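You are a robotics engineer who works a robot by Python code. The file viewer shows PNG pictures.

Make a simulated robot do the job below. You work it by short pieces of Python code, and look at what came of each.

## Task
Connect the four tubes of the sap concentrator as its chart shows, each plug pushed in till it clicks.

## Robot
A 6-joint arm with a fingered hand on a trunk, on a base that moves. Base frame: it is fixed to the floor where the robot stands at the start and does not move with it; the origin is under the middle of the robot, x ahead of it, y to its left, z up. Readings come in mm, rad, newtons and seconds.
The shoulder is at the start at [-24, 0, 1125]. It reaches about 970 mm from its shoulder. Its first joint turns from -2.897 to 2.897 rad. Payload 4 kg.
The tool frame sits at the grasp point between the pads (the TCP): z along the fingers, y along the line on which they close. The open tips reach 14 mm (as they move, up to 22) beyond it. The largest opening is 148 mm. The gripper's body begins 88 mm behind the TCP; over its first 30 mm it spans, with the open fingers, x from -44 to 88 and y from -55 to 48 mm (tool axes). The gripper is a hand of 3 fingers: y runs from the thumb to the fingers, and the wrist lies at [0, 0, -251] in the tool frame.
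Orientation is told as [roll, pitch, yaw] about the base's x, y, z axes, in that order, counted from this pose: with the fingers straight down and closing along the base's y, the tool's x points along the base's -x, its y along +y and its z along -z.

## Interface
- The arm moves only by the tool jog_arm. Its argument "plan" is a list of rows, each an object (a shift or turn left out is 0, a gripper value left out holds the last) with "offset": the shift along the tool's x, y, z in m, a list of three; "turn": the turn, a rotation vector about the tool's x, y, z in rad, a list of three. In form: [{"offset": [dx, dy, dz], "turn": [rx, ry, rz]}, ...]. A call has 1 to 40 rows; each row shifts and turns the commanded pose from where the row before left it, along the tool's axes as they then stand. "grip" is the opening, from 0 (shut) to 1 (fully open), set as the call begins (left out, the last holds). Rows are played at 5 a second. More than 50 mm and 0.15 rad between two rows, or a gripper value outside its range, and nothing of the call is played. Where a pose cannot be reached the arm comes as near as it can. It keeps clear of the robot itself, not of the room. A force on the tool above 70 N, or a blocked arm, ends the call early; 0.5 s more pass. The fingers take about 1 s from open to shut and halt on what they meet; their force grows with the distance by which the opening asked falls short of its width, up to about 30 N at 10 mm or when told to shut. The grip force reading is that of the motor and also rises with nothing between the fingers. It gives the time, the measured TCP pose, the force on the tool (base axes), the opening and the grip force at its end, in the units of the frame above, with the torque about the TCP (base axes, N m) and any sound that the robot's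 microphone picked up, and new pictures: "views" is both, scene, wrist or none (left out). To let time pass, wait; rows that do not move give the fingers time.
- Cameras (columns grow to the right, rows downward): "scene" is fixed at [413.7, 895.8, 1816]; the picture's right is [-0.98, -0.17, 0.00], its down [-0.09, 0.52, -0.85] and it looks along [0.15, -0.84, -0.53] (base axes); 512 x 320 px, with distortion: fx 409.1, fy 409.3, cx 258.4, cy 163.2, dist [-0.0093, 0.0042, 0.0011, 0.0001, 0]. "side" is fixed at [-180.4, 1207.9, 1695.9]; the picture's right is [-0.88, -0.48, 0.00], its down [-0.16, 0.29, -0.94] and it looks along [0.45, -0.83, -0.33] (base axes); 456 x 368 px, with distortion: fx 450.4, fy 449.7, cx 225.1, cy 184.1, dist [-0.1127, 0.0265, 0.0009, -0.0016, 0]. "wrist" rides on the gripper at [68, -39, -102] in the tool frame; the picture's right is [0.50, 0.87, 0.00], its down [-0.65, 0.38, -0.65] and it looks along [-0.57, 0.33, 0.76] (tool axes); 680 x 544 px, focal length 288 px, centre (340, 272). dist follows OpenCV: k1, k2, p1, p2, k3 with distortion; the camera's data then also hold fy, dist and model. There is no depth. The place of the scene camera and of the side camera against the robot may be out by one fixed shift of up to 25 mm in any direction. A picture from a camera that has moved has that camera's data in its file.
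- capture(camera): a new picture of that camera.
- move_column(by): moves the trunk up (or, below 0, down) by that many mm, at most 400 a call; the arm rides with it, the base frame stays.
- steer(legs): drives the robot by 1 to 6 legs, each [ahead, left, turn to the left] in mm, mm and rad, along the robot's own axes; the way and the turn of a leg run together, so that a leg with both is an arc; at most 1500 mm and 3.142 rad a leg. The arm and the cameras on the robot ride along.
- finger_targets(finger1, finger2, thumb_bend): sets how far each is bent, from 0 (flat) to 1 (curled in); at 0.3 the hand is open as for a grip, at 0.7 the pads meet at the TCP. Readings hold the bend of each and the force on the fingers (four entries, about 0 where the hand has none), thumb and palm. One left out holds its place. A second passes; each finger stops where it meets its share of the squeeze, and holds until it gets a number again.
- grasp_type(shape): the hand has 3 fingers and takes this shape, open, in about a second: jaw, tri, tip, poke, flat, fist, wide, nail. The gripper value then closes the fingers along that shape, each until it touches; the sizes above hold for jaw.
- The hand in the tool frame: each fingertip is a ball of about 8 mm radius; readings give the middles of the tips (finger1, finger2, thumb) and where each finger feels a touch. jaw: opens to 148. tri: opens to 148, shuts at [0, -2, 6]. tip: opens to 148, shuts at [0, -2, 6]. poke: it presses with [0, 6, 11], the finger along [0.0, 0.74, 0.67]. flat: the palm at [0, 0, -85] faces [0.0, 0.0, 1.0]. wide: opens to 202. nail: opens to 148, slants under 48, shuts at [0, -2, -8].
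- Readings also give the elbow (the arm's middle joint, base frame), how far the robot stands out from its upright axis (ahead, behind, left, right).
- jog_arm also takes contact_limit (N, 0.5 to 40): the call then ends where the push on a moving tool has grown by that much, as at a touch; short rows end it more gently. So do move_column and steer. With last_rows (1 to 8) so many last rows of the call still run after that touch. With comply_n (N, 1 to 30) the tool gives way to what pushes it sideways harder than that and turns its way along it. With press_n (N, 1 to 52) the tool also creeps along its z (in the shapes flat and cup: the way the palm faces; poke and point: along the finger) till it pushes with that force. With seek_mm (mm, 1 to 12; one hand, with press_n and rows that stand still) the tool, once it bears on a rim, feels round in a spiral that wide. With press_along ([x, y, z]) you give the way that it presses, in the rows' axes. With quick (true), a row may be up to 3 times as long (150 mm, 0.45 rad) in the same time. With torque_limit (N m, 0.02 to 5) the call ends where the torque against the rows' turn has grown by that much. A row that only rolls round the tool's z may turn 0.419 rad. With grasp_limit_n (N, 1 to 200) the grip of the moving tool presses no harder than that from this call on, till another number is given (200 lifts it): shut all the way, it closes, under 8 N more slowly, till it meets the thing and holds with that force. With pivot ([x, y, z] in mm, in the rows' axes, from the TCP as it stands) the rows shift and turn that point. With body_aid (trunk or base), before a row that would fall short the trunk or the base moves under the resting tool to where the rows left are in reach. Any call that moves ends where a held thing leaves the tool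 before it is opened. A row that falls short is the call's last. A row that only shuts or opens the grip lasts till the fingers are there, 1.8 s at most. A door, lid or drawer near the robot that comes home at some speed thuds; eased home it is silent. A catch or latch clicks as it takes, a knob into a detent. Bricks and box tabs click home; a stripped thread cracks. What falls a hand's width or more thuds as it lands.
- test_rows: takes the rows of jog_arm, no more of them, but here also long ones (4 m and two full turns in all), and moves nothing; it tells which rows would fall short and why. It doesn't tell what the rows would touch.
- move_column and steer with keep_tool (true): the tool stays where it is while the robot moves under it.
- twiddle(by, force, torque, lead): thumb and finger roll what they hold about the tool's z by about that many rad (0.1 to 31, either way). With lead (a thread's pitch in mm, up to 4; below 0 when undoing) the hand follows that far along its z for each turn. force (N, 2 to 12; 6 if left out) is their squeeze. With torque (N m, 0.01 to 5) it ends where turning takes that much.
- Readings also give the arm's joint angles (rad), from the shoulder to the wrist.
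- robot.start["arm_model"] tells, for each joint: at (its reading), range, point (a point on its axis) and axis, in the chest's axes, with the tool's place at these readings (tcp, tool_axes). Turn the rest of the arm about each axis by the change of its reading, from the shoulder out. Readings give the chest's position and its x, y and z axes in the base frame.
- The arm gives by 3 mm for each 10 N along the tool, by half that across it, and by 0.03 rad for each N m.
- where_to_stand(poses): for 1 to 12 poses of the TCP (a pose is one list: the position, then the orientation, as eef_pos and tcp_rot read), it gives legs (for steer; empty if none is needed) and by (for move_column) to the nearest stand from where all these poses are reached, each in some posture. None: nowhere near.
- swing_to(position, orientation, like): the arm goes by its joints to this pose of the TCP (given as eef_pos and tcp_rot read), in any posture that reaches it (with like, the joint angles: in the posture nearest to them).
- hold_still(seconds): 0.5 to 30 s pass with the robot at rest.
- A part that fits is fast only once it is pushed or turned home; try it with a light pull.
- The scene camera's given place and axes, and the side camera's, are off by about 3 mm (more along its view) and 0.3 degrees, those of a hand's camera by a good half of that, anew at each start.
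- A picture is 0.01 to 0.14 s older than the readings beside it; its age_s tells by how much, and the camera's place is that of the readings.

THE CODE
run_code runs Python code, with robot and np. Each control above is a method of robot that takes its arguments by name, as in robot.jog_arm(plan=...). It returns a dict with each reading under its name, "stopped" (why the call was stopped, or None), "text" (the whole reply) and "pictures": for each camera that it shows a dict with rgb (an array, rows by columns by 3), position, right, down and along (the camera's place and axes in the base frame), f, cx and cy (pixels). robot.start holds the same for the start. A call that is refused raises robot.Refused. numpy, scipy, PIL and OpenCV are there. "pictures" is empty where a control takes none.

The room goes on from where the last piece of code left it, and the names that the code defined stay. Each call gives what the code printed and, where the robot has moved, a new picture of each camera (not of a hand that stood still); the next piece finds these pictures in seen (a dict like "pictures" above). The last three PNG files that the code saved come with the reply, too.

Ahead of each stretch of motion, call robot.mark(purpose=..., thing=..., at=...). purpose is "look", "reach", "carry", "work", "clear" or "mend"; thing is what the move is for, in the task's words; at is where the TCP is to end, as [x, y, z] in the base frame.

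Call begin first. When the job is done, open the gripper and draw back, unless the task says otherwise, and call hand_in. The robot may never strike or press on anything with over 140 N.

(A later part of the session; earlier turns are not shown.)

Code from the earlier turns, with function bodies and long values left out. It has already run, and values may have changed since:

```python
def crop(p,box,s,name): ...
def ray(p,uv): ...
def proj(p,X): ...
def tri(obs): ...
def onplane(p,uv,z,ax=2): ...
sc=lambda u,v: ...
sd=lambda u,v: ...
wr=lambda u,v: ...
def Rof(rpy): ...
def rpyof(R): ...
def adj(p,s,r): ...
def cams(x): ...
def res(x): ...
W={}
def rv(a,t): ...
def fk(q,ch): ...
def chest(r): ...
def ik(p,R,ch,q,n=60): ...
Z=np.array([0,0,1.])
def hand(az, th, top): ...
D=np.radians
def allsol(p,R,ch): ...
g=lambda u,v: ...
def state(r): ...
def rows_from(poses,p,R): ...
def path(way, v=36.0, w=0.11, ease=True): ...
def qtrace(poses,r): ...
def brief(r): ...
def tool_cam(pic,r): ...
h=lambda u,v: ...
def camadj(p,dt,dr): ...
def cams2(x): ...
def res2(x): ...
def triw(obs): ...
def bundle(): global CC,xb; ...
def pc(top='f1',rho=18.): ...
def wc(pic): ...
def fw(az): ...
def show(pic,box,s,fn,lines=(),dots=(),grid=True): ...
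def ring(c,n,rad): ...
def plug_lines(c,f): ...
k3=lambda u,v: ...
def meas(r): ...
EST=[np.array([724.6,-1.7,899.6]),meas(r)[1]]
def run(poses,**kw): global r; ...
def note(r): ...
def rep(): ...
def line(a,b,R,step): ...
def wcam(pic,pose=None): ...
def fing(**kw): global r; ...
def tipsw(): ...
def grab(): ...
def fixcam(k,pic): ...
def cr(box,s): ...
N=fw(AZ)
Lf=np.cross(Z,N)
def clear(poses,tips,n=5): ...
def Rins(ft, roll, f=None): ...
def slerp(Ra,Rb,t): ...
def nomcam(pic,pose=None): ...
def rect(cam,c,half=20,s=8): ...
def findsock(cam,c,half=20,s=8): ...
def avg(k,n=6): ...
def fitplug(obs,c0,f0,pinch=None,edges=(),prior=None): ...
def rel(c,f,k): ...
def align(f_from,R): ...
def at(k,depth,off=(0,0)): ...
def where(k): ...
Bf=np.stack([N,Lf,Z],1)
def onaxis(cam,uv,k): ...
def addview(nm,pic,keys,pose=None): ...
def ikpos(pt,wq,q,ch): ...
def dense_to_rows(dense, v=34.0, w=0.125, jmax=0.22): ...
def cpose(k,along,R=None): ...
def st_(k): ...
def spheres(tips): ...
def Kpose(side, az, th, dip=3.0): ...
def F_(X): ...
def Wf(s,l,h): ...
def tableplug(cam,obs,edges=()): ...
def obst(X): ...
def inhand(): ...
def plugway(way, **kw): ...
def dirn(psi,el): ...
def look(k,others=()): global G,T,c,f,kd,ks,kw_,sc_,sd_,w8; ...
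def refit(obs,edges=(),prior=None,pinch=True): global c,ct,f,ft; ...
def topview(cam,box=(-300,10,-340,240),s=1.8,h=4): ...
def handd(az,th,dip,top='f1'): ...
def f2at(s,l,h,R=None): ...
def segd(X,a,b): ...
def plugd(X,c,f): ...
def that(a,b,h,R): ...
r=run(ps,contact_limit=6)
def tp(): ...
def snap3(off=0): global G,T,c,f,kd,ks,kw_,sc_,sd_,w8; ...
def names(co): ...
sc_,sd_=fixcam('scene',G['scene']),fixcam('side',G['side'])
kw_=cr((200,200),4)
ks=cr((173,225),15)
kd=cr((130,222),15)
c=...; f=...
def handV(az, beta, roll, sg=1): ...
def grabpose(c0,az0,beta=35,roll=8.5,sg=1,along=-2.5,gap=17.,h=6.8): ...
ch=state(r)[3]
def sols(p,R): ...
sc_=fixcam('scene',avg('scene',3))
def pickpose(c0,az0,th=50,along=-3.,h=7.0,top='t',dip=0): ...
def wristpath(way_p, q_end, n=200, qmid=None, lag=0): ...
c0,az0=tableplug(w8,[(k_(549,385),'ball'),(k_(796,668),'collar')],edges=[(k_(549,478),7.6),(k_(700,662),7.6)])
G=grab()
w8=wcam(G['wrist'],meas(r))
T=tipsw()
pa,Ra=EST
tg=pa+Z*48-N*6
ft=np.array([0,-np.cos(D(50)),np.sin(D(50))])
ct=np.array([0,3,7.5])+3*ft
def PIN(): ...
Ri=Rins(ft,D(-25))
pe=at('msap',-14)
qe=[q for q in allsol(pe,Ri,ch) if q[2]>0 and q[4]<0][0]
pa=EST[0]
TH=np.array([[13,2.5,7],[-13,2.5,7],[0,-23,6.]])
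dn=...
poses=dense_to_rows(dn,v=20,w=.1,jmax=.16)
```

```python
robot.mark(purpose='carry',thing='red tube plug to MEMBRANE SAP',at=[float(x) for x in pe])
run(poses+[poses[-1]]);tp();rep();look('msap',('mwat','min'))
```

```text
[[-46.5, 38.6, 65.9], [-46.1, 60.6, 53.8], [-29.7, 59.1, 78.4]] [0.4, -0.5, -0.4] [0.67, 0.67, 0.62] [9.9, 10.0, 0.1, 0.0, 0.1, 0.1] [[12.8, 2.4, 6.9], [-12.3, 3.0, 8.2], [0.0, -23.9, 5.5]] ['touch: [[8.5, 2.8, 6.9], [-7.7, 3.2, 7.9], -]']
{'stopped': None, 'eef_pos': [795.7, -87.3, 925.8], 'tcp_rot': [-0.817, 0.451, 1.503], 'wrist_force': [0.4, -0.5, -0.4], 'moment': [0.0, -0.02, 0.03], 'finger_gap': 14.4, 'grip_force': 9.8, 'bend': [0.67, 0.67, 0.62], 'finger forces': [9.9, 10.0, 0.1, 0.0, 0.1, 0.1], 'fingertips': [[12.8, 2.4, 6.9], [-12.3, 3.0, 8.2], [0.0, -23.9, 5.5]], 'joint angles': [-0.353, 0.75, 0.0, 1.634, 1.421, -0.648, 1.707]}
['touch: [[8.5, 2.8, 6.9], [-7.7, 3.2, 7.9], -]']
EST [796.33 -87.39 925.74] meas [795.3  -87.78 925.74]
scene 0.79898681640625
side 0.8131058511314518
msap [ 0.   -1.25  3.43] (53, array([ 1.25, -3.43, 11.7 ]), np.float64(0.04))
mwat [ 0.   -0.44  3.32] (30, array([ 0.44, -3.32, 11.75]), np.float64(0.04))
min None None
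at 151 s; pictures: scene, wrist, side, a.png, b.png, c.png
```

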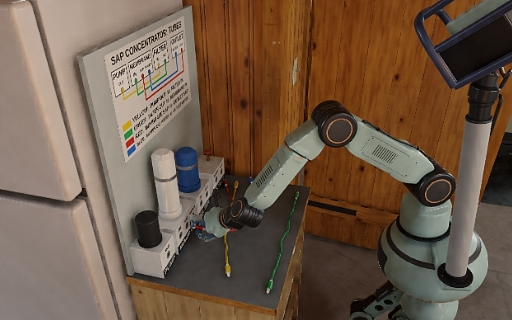

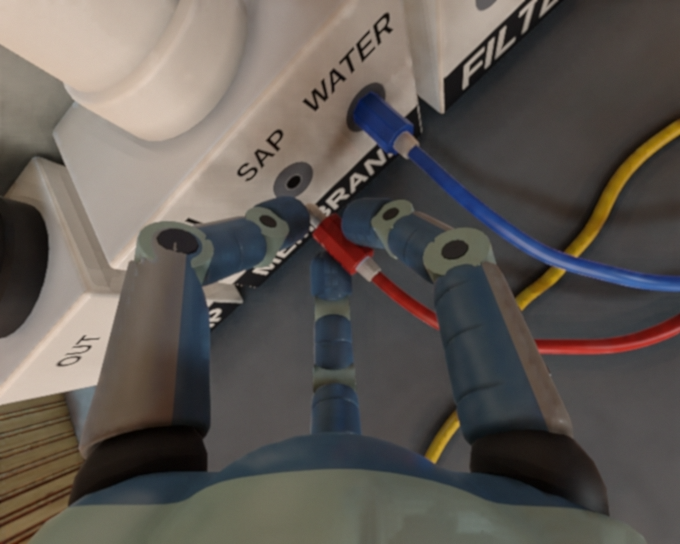

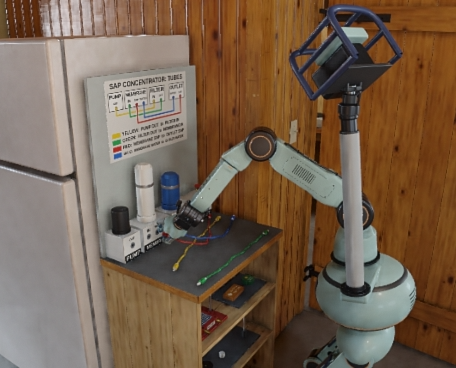

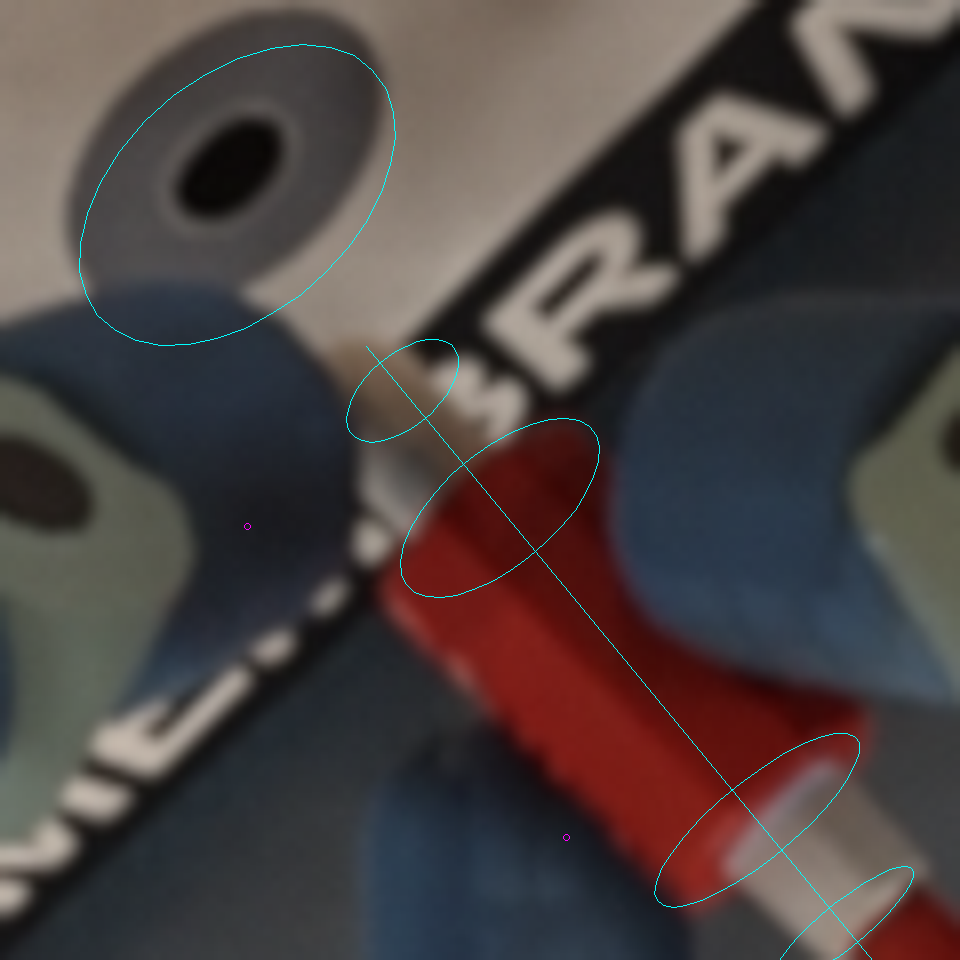

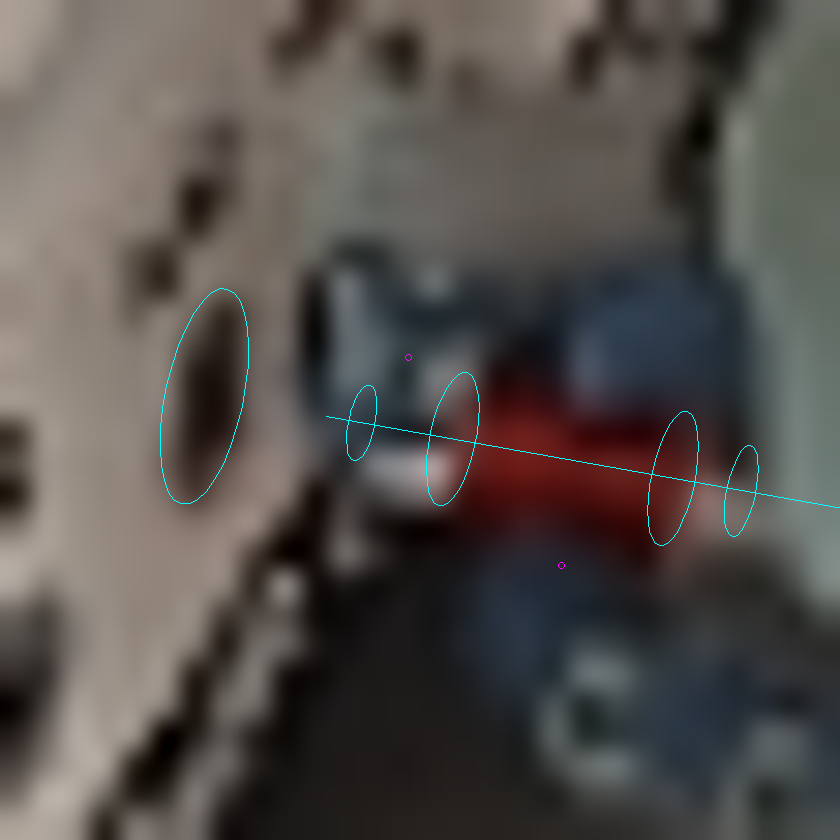

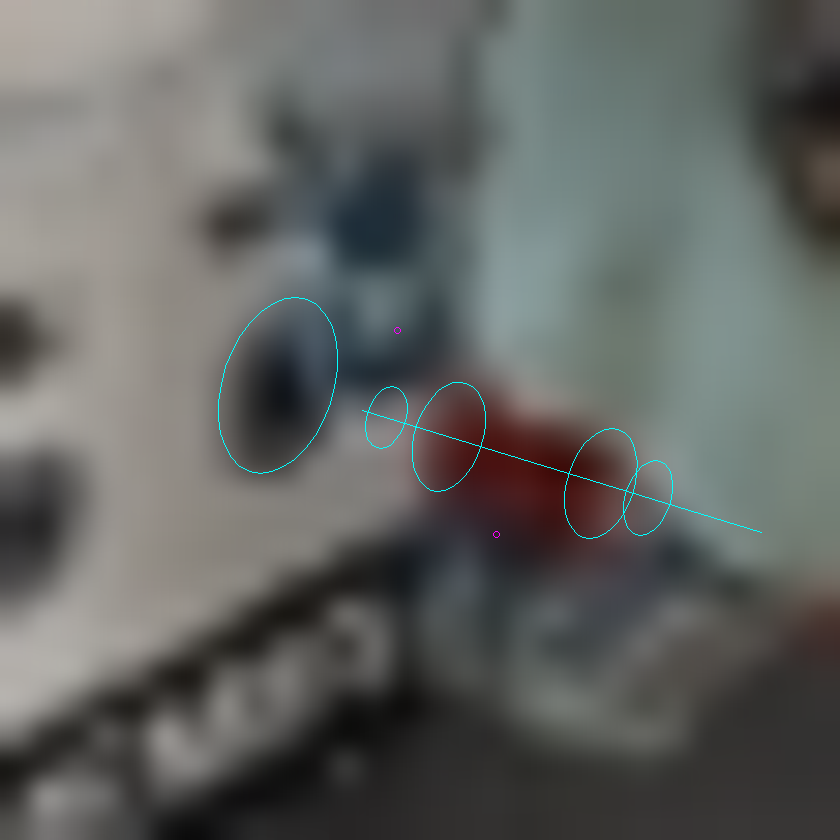

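```python
a8=avg('wrist',5);a8['rgb']=np.clip((a8['rgb']/255.)**.7*300,0,255).astype(np.uint8);w8=wcam(a8)
box=(270,160,400,290);kw_=cr(box,8);show(w8,box,8,'a.png',plug_lines(c,f)+[ring(W['msap'],N,12)])
```

```text
wrist 0.9455161476355248
at 151 s; pictures: a.png
```

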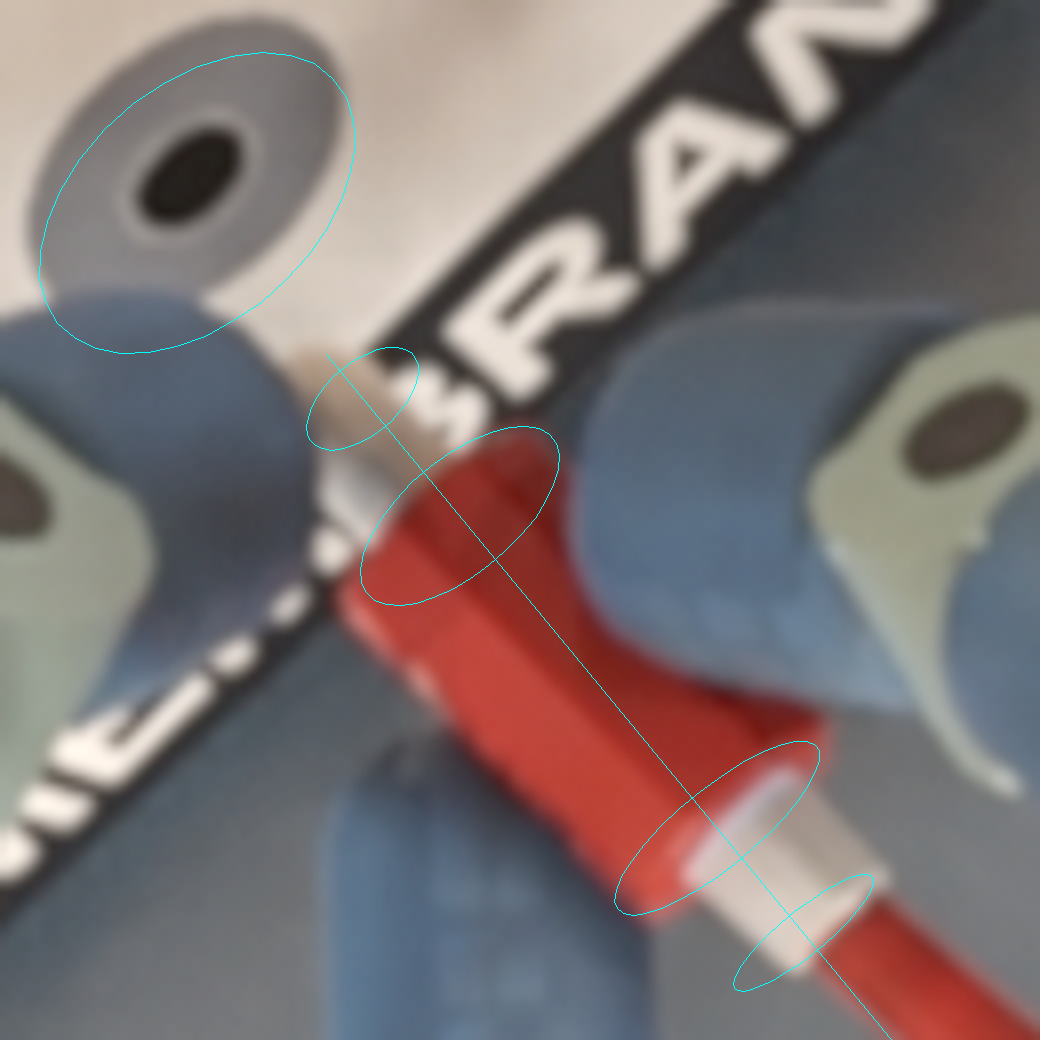

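```python
refit([(w8,kw_(332,400),'ball',.8),(w8,kw_(440,518),'front',.8),(w8,kw_(738,824),'rear',.6),(w8,kw_(843,924),'collar',.5),(sc_,ks(455,462),'front',.5),(sc_,ks(680,480),'rear',.6),(sd_,kd(450,445),'front',.6)],edges=[(w8,kw_(338,597),7.5,.4),(w8,kw_(650,926),7.5,.4),(w8,kw_(832,728),7.5,.4),(w8,kw_(537,432),7.5,.4)])
print('theta',np.degrees(np.arctan2(ft[2],-ft[1])));rel(c,f,'msap')
show(w8,box,8,'a.png',plug_lines(c,f)+[ring(W['msap'],N,12)])
X,_,_=findsock(w8,W['msap']);o,d=ray(w8,proj(w8,X)[0]);print(d@Bf,np.linalg.norm(X-o))
Wn=o+d*((W['msap']-o)@d);print((Wn-W['msap'])@Bf)
for dd in (-2,0,2,3,4):print(dd,(o+d*((X-o)@d+dd)-W['msap'])@Bf)
```

```text
plug [802.32 -91.32 919.11] az -0.7 el 7.3 sd [0.36 0.14 0.92] [0.46 2.14] res [-0.45  0.58  0.78  0.61  0.42 -0.22 -0.9   0.08 -0.2  -2.04 -0.09  0.2  -0.18 -0.99  0.27  0.53 -0.24  0.01  0.57  0.44  0.32 -0.04]
tool [0.3  1.21 9.68] [ 0.01 -0.78  0.63] along [-3.64 -3.42] off-chord 0.6
theta 38.880532657850914
tip: depth -14.9 left 1.5 up 3.7 | yaw 3.8 pitch 7.3
[ 0.61  0.09 -0.78] 156.3619918046883
[ 1.71 -1.    1.23]
-2 [-1.23 -1.44  4.98]
0 [-0.   -1.26  3.41]
2 [ 1.23 -1.08  1.84]
3 [ 1.84 -0.99  1.06]
4 [ 2.46 -0.9   0.28]
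at 151 s; pictures: a.png
```

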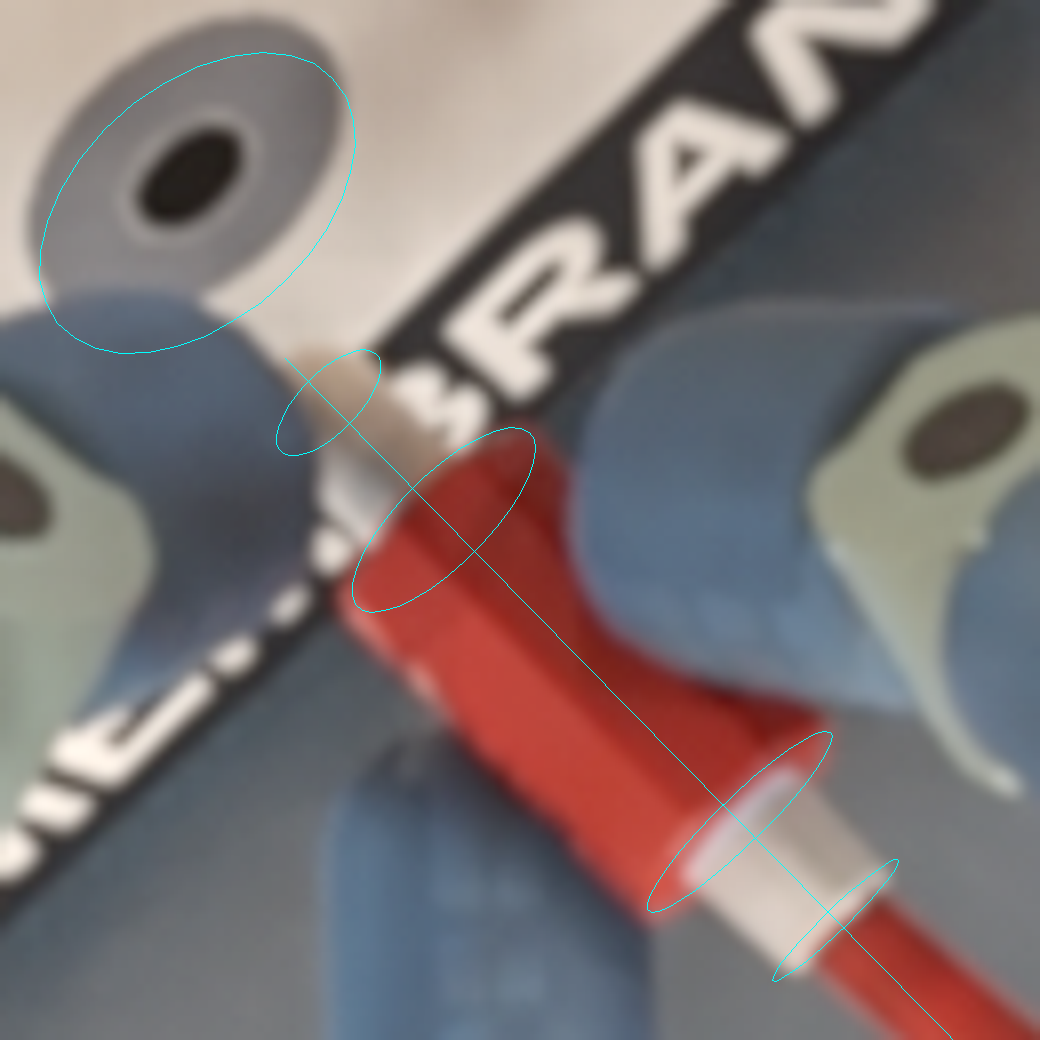

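```python
robot.mark(purpose='carry',thing='red tube plug to MEMBRANE SAP',at=[float(x) for x in EST[0]])
fing(thumb_bend=.67);tp()
def look2(k):
    global G,w8,sc_,sd_,T,c,f,kw_,ks,kd,box,SK
    a8=avg('wrist',3);w0=wcam(a8);SK,_,i=findsock(w0,W[k]);print(k,None if SK is None else (SK-W[k])@Bf,i)
    a8['rgb']=np.clip((a8['rgb']/255.)**.7*300,0,255).astype(np.uint8);w8=wcam(a8);T=tipsw();c,f=inhand()
    box=(270,165,395,290);kw_=cr(box,8);show(w8,box,8,'a.png',plug_lines(c,f)+[ring(W[k],N,12)])
    sc_,sd_=fixcam('scene',avg('scene',3)),fixcam('side',avg('side',3));out=[]
    for cam,fn in((sc_,'b.png'),(sd_,'c.png')):
        u,v=proj(cam,c+f*15)[0].round().astype(int);b=(u-14,v-10,u+14,v+10);out.append(cr(b,25));show(cam,b,25,fn,plug_lines(c,f)+[ring(W[k],N,12)])
    ks,kd=out
look2('msap')
```

```text
[[-48.5, 36.9, 64.2], [-47.4, 60.8, 52.7], [-37.9, 55.6, 70.1]] [-0.3, 0.2, 0.3] [0.66, 0.66, 0.68] [9.8, 10.1, 0.0, 0.1, 3.4, 0.0] [[13.7, 5.7, 6.9], [-12.8, 4.7, 7.8], [-0.4, -11.5, 5.6]] ['mean force: [0.13, 0.33, -0.46]', 'touch: [[7.5, 4.5, 8.2], [-8.1, 5.1, 8.4], [-0.8, -7.6, 10.3]]']
wrist 2.9079557742214535
msap [ 0.   -1.43  3.42] (69, array([ 1.43, -3.42, 11.72]), np.float64(0.06))
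scene 0.8032755533854167
side 0.8161768211289092
at 153 s; pictures: scene, wrist, side, a.png, b.png, c.png
```

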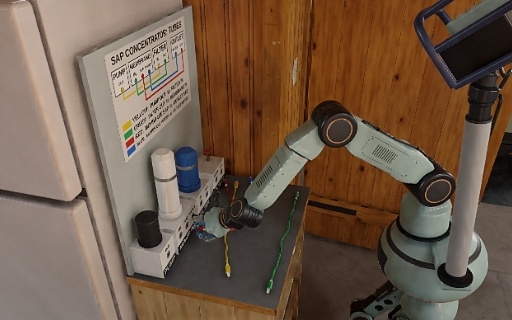

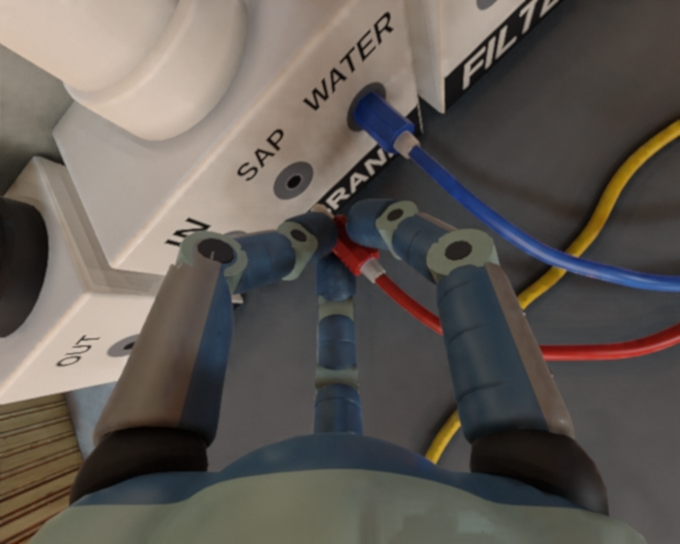

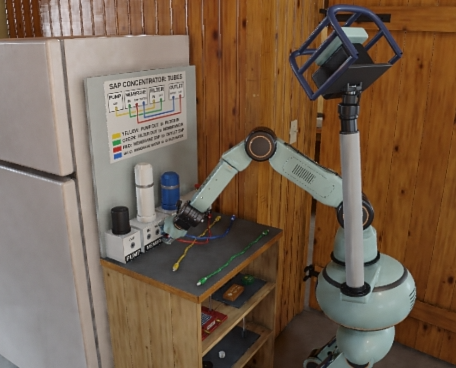

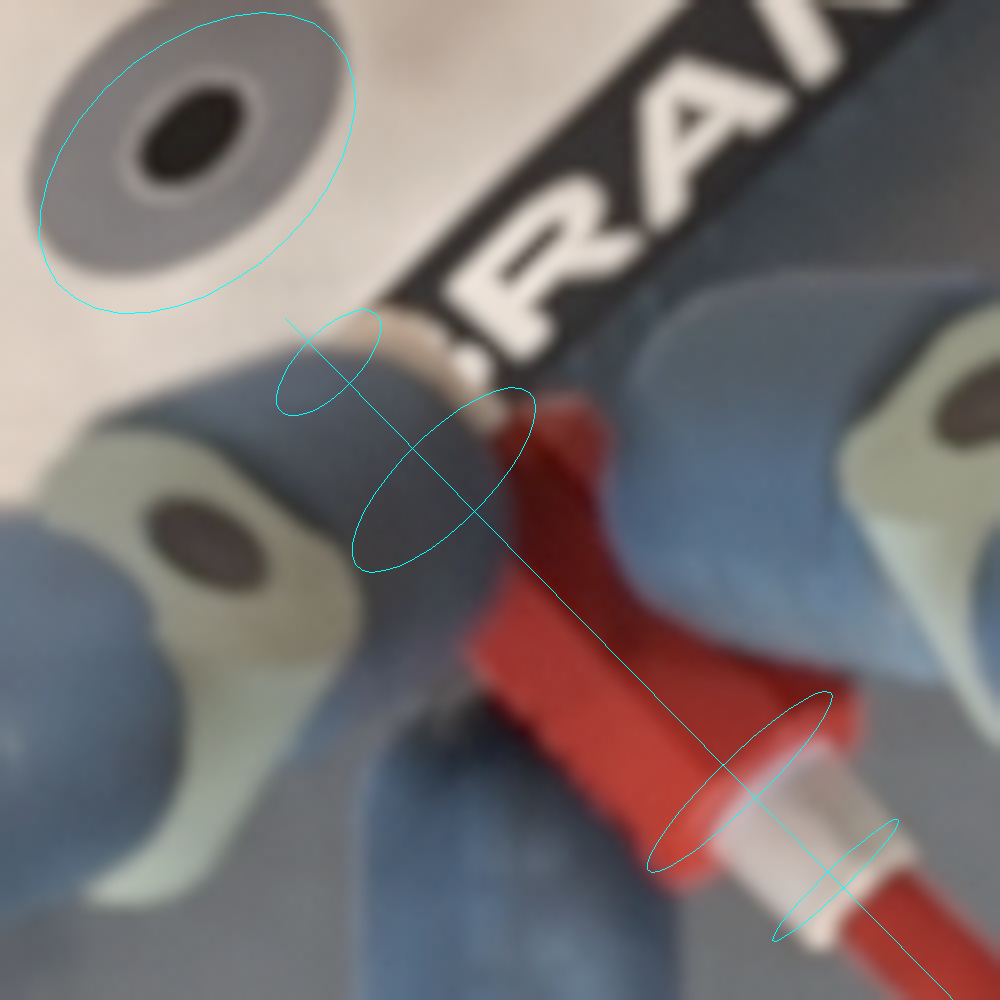

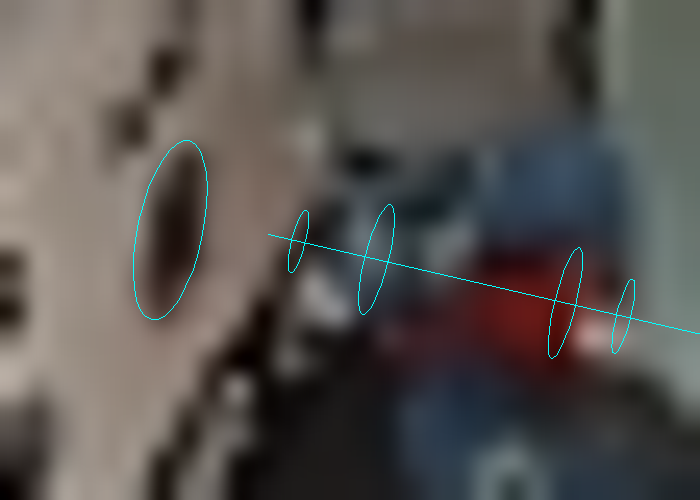

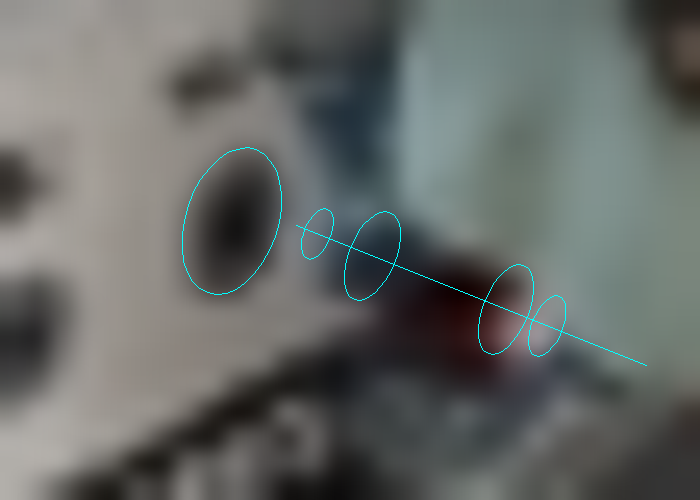

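```python
refit([(w8,kw_(393,362),'ball',.8),(w8,kw_(770,792),'rear',.6),(w8,kw_(868,902),'collar',.5),(sc_,ks(325,300),'ball',.7)],edges=[(w8,kw_(470,660),7.5,.4),(w8,kw_(672,893),7.5,.4),(w8,kw_(864,703),7.5,.4),(w8,kw_(597,405),7.5,.4)])
print('theta',np.degrees(np.arctan2(ft[2],-ft[1])));rel(c,f,'msap')
show(w8,box,8,'a.png',plug_lines(c,f)+[ring(W['msap'],N,12)])
x=robot.hold_still.__doc__
a9=avg('wrist',2);print(np.abs(a9['rgb'].astype(int)-G['wrist']['rgb']).mean())
```

```text
plug [800.7  -92.59 917.52] az -3.2 el 3.2 sd [0.47 0.17 1.26] [0.52 2.17] res [-0.21  1.01  0.17  0.76 -0.9  -0.24 -0.46 -2.81  0.83  0.58 -0.64  0.05  0.81 -0.05  0.41 -0.18]
tool [0.84 3.74 9.96] [ 0.01 -0.72  0.69] along [-4.16 -3.19] off-chord 0.8
theta 43.72838526402846
tip: depth -16.2 left -1.1 up 0.0 | yaw 1.3 pitch 3.2
wrist 16.024259299307957
6.219515030276817
at 156 s; pictures: a.png
```

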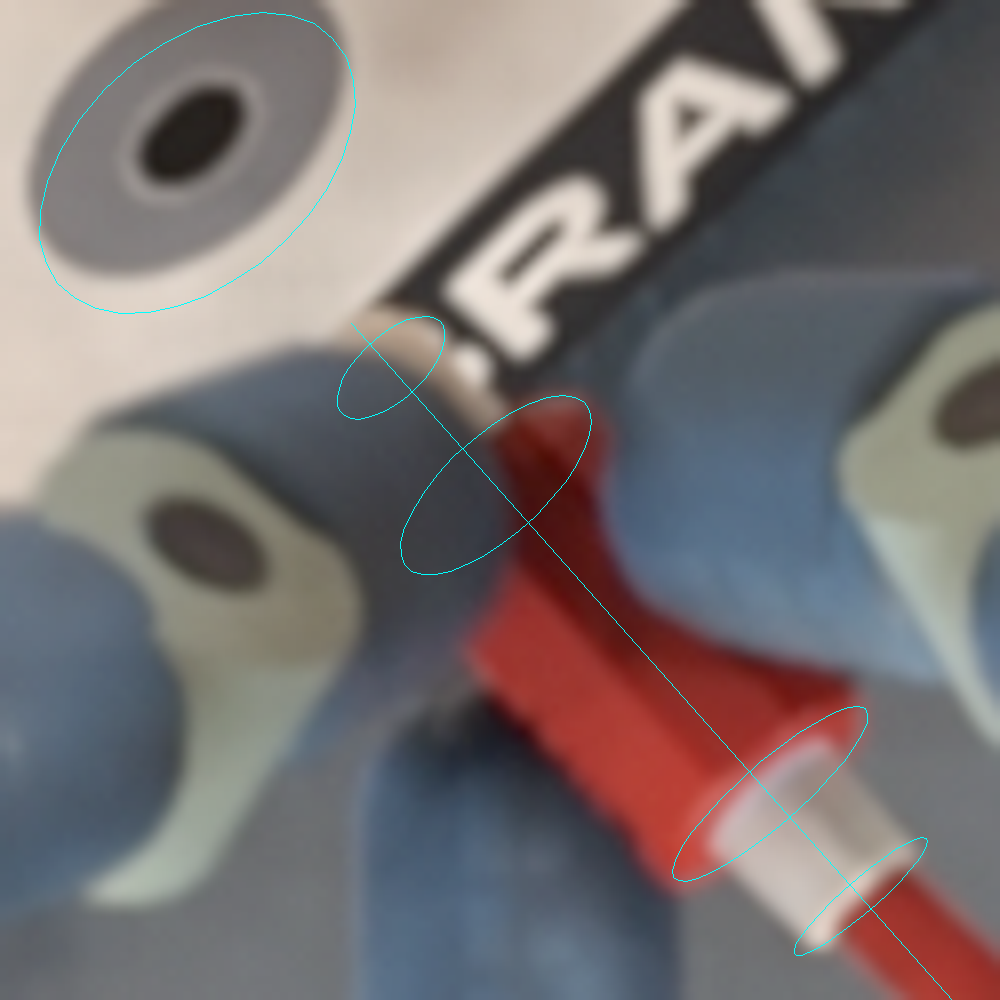

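```python
look2('msap')
```

```text
wrist 5.03437860438293
msap [-0.   -1.45  3.41] (70, array([ 1.45, -3.41, 11.72]), np.float64(0.05))
scene 0.8003194173177083
side 0.8130403000254259
at 161 s; pictures: a.png, b.png, c.png
```

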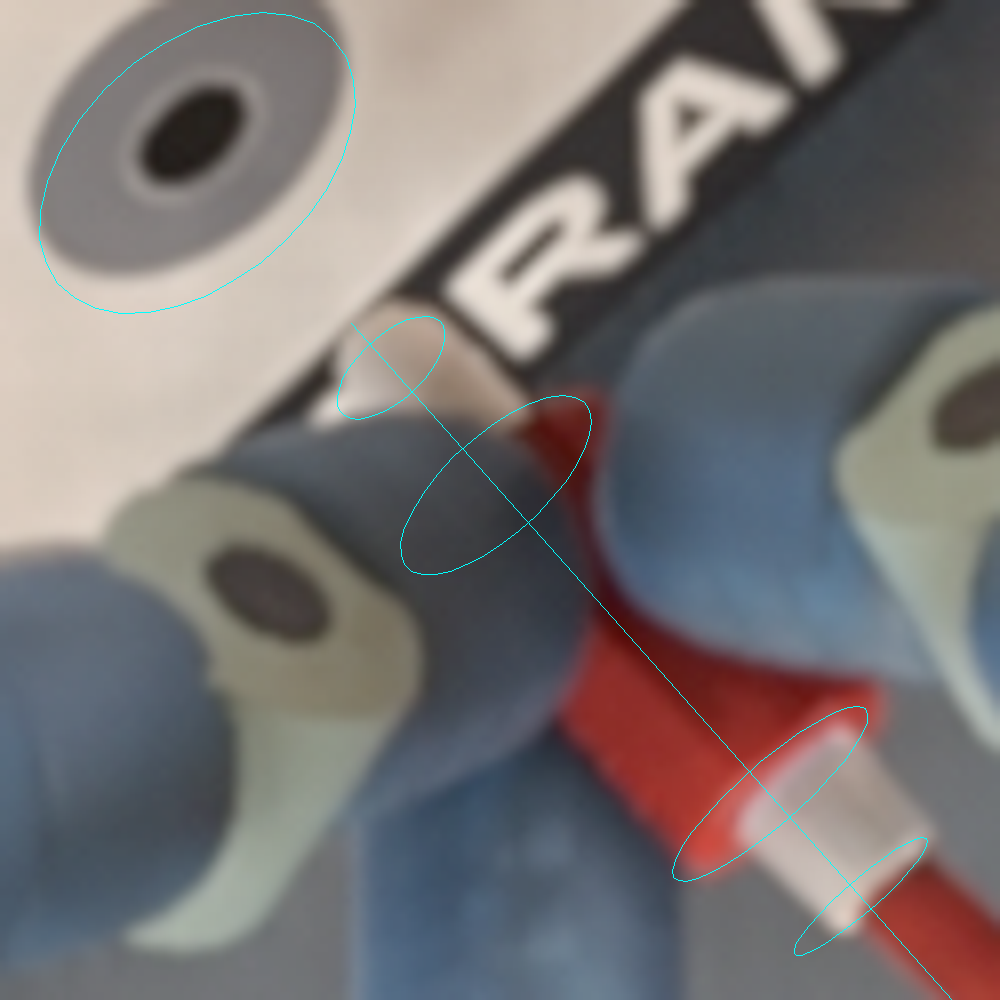

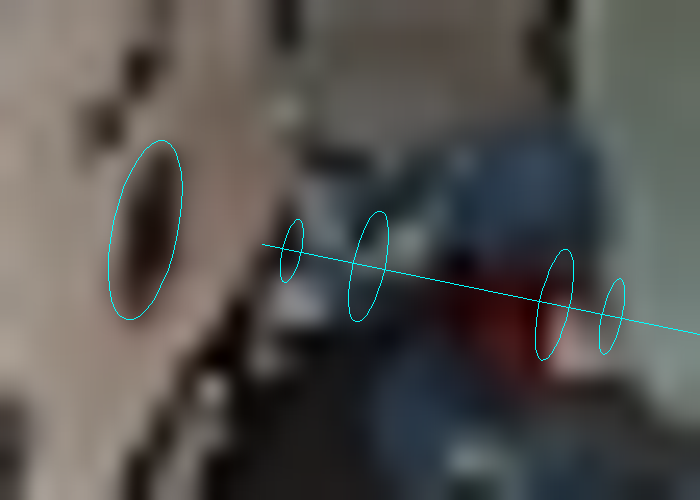

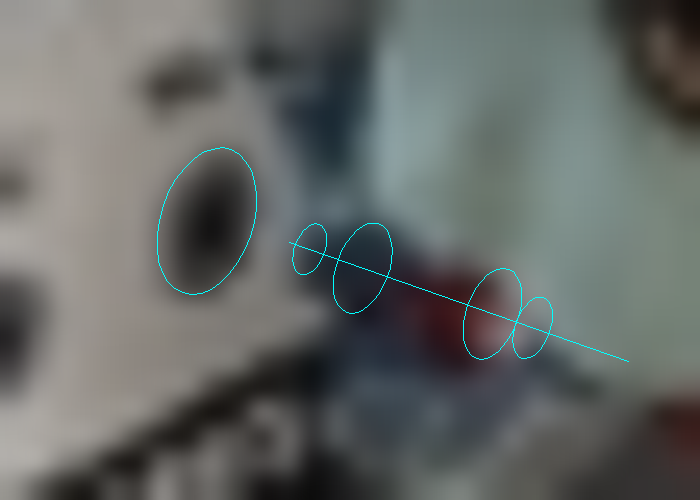

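```python
fing(thumb_bend=.635);tp();look2('msap')
```

```text
[[-47.0, 37.8, 65.1], [-47.8, 60.2, 54.8], [-29.6, 57.9, 76.2]] [-1.2, 0.1, -0.4] [0.67, 0.67, 0.63] [8.4, 8.9, 0.0, 0.0, 0.1, 0.1] [[13.3, 3.8, 7.1], [-11.3, 3.8, 6.4], [0.3, -21.9, 7.2]] ['mean force: [-0.1, 0.22, -0.09]', 'touch: [[8.4, 4.6, 8.3], [-7.0, 5.3, 8.2], -]']
wrist 6.873156358131488
msap [-0.   -1.45  3.41] (55, array([ 1.45, -3.41, 11.73]), np.float64(0.05))
scene 0.7987080891927083
side 0.8127582316297991
at 162 s; pictures: scene, wrist, side, a.png, b.png, c.png
```

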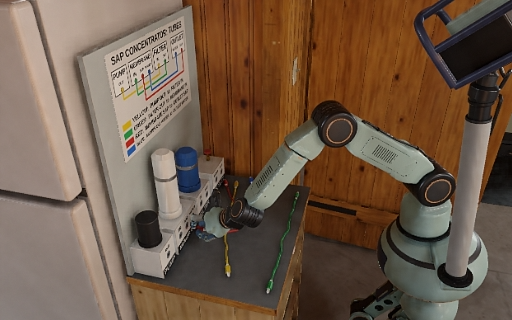

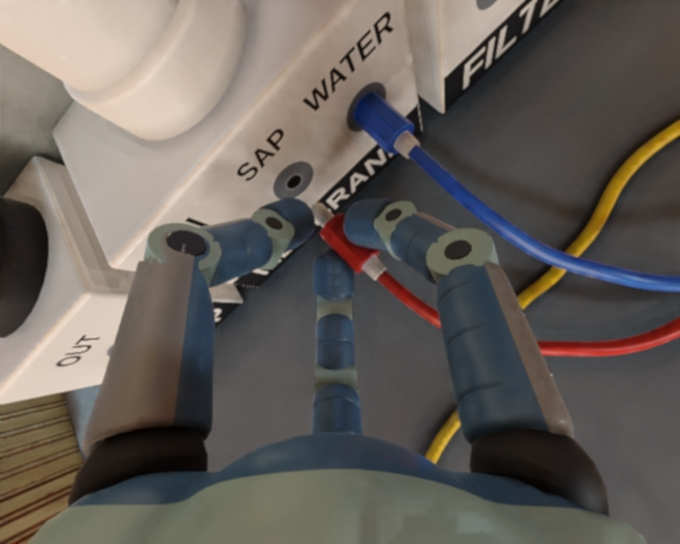

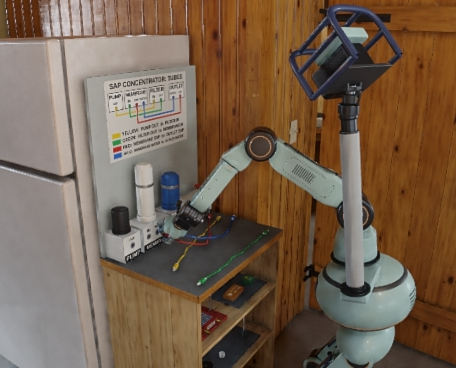

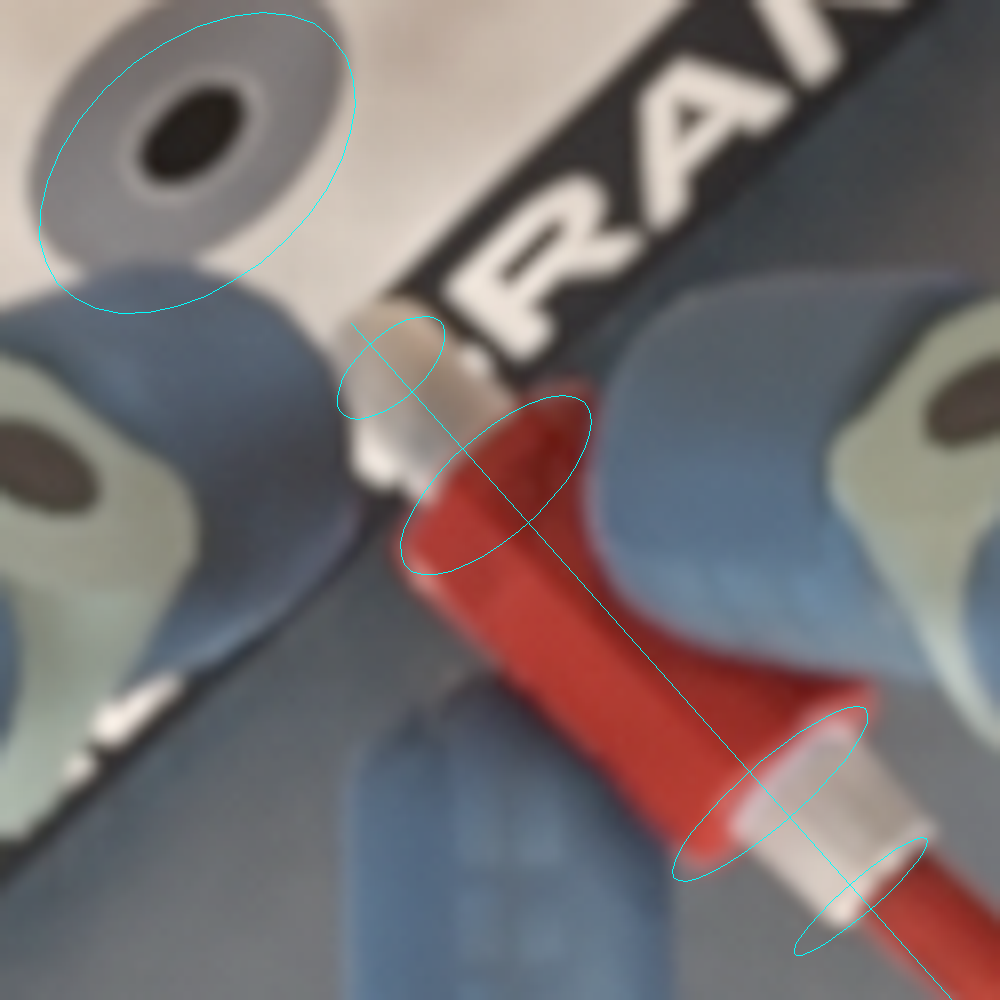

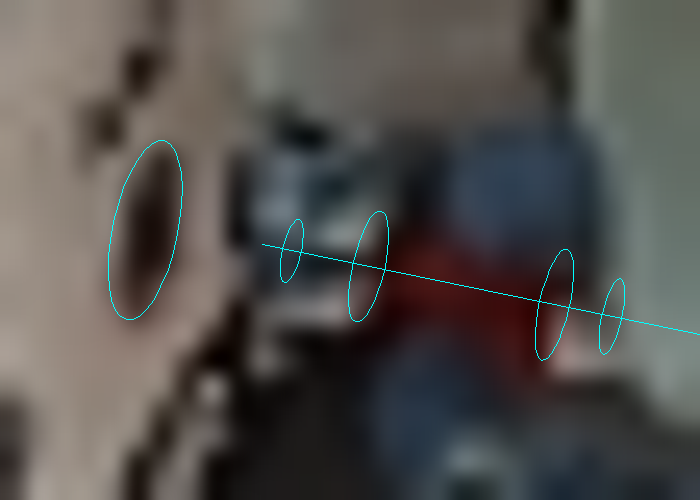

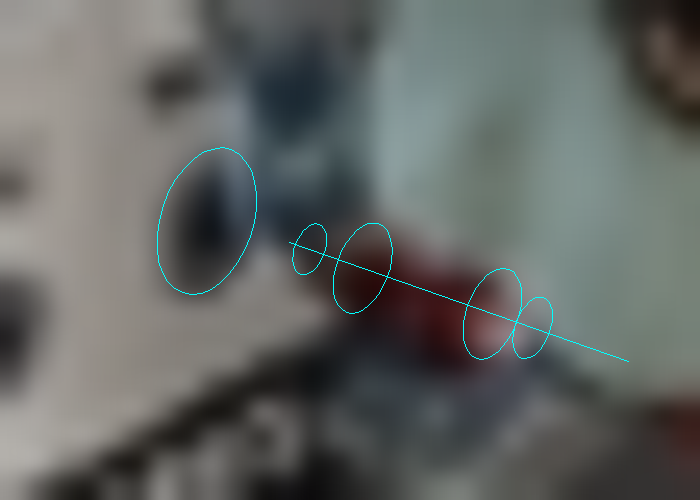

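```python
refit([(w8,kw_(388,352),'ball',.6),(w8,kw_(490,470),'front',.8),(w8,kw_(787,772),'rear',.6),(w8,kw_(888,877),'collar',.5)],edges=[(w8,kw_(400,560),7.7,.4),(w8,kw_(690,867),7.7,.4),(w8,kw_(877,688),7.7,.4),(w8,kw_(588,385),7.7,.4)],pinch=False,prior=(3,.2))
tc=np.array(r['touch'][:2],float) if not isinstance(r['touch'][0],str) else None
print(r['touch'],'theta',np.degrees(np.arctan2(ft[2],-ft[1])));rel(c,f,'msap')
show(w8,box,8,'a.png',plug_lines(c,f)+[ring(W['msap'],N,12)])
```

```text
plug [800.69 -93.75 918.63] az -1.4 el 5.2 sd [0.79 0.19 2.23] [0.45 3.2 ] res [-0.98  0.35  0.97  0.23 -0.1   0.52 -0.7   0.11  0.77  0.29 -1.13 -0.14 -0.21 -0.   -0.38  0.37 -0.16 -0.18]
tool [2.36 3.32 9.67] [ 0.   -0.75  0.66] along [-2.85 -3.34] off-chord 1.8
[[8.4, 4.6, 8.3], [-7.0, 5.3, 8.2], None] theta 41.139319900558576
tip: depth -16.2 left -1.4 up 2.1 | yaw 3.1 pitch 5.2
at 162 s; pictures: a.png
```

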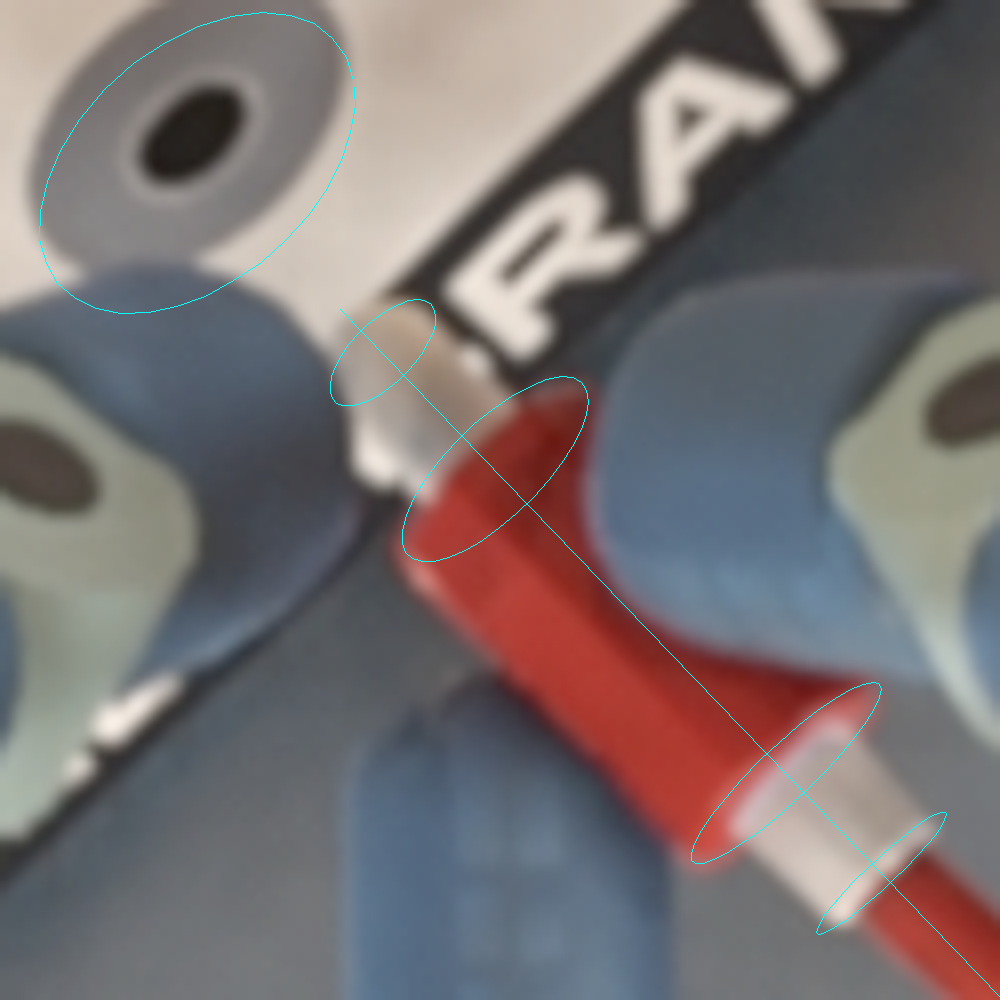

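```python
def PIN():
    t=r.get('touch')
    if t and t[0] and t[1]:
        t=np.array(t[:2],float);tt=np.array(r['fingertips'][:2],float)
        m=t.mean(0);m[0]=(m[0]+tt.mean(0)[0])/2
        return np.array([m+[13,0,0],m-[13,0,0]])@EST[1].T+EST[0]
    return T[:2]
refit([(w8,kw_(388,352),'ball',.6),(w8,kw_(490,470),'front',.8),(w8,kw_(787,772),'rear',.6),(w8,kw_(888,877),'collar',.5)],edges=[(w8,kw_(400,560),7.7,.4),(w8,kw_(690,867),7.7,.4),(w8,kw_(877,688),7.7,.4),(w8,kw_(588,385),7.7,.4)])
print('theta',np.degrees(np.arctan2(ft[2],-ft[1])));rel(c,f,'msap')
def sockest(k,wt=1.):
    o,d=ray(w8,proj(w8,SK)[0]);return o+d*((W[k]-o)@d)
Wn=sockest('msap');print((Wn-W['msap'])@Bf)
ROLL=-25
def Rth(th): return Rins(np.array([0,-np.cos(D(th)),np.sin(D(th))]),D(ROLL))
def ballpose(th,depth):
    R=Rth(th);return Wn+N*(depth-4.2)-R@(ct+23.8*ft),R
Pt=EST[1].T@(PIN().mean(0)-EST[0]);Pt=ct+ft*((Pt-ct)@ft);LP=28-(Pt-ct)@ft;print(Pt,LP)
def pinpose(th,depth):
    R=Rth(th);return Wn+N*(depth-LP)-R@Pt,R
def status():
    pm,Rm=meas(r);F=np.array(r['wrist_force'])@Bf;P=(pm+Rm@Pt-Wn)@Bf
    print('pinch: depth %.1f left %.1f up %.1f'%(P[0]+LP,P[1],P[2]),'F',F,'M',np.array(r['moment'])@Bf,r['finger forces'],r['fingertips'],note(r))
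TH=np.array([[13,3.8,7],[-12,3.8,7],[0,-22,7.]])
print(clear([ballpose(53,5.5)],TH,3),clear([pinpose(72,11)],TH,3),clear([pinpose(75,18)],TH,3))
a=path([tuple(EST),ballpose(53,-4)],v=6,w=.05,ease=False)
robot.mark(purpose='work',thing='red tube plug into MEMBRANE SAP',at=[float(x) for x in pinpose(75,15)[0]])
run(a+[ballpose(53,d) for d in (-2,0,1.5,3,4.5,5.5)],contact_limit=4);status();look2('msap')
```

```text
plug [801.1  -93.65 917.45] az -1.5 el 6.8 sd [0.47 0.14 1.29] [0.42 2.32] res [-1.05  0.33  1.04  0.35 -0.04  0.64 -0.83  0.04  0.73  0.35 -1.03 -0.13 -0.07 -0.85  0.55  0.08]
tool [ 1.74  3.79 10.65] [ 0.02 -0.77  0.64] along [-2.24 -2.64] off-chord 1.1
theta 39.72344404896677
tip: depth -15.9 left -1.4 up 1.7 | yaw 3.0 pitch 6.8
[ 1.72 -1.2   1.21]
[1.7  5.67 9.09] 30.44253436453172
[('box', (-1.4, 'thtip')), ('white', (8.3, 'thtip')), ('plug mwat', (12.8, 'f1mid'))] [('box', (2.2, 'thtip')), ('plug mwat', (7.2, 'f1mid')), ('tube blue', (9.6, 'f1pip'))] [('box', (-3.3, 'thtip')), ('plug mwat', (4.5, 'f1pip')), ('tube blue', (5.6, 'f1pip'))]
pinch: depth 3.4 left -2.4 up -5.8 F [-1.87 -0.45  0.7 ] M [-0.02  0.01 -0.05] [9.7, 9.2, 0.0, 0.0, 0.0, 0.0] [[13.3, 3.8, 7.1], [-11.3, 3.8, 6.4], [0.3, -21.9, 7.2]] ['touch: [[8.0, 4.9, 8.1], [-7.1, 5.2, 8.4], -]', "stopped in row 9: the force on the tool changed by as much as was asked; the commanded pose now lies on the row's line, as far along as the tool got"]
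wrist 2.0359393021914647
msap None None
scene 0.7987711588541667
side 0.8114174135519959
at 164 s; pictures: scene, wrist, side, a.png, b.png, c.png
```

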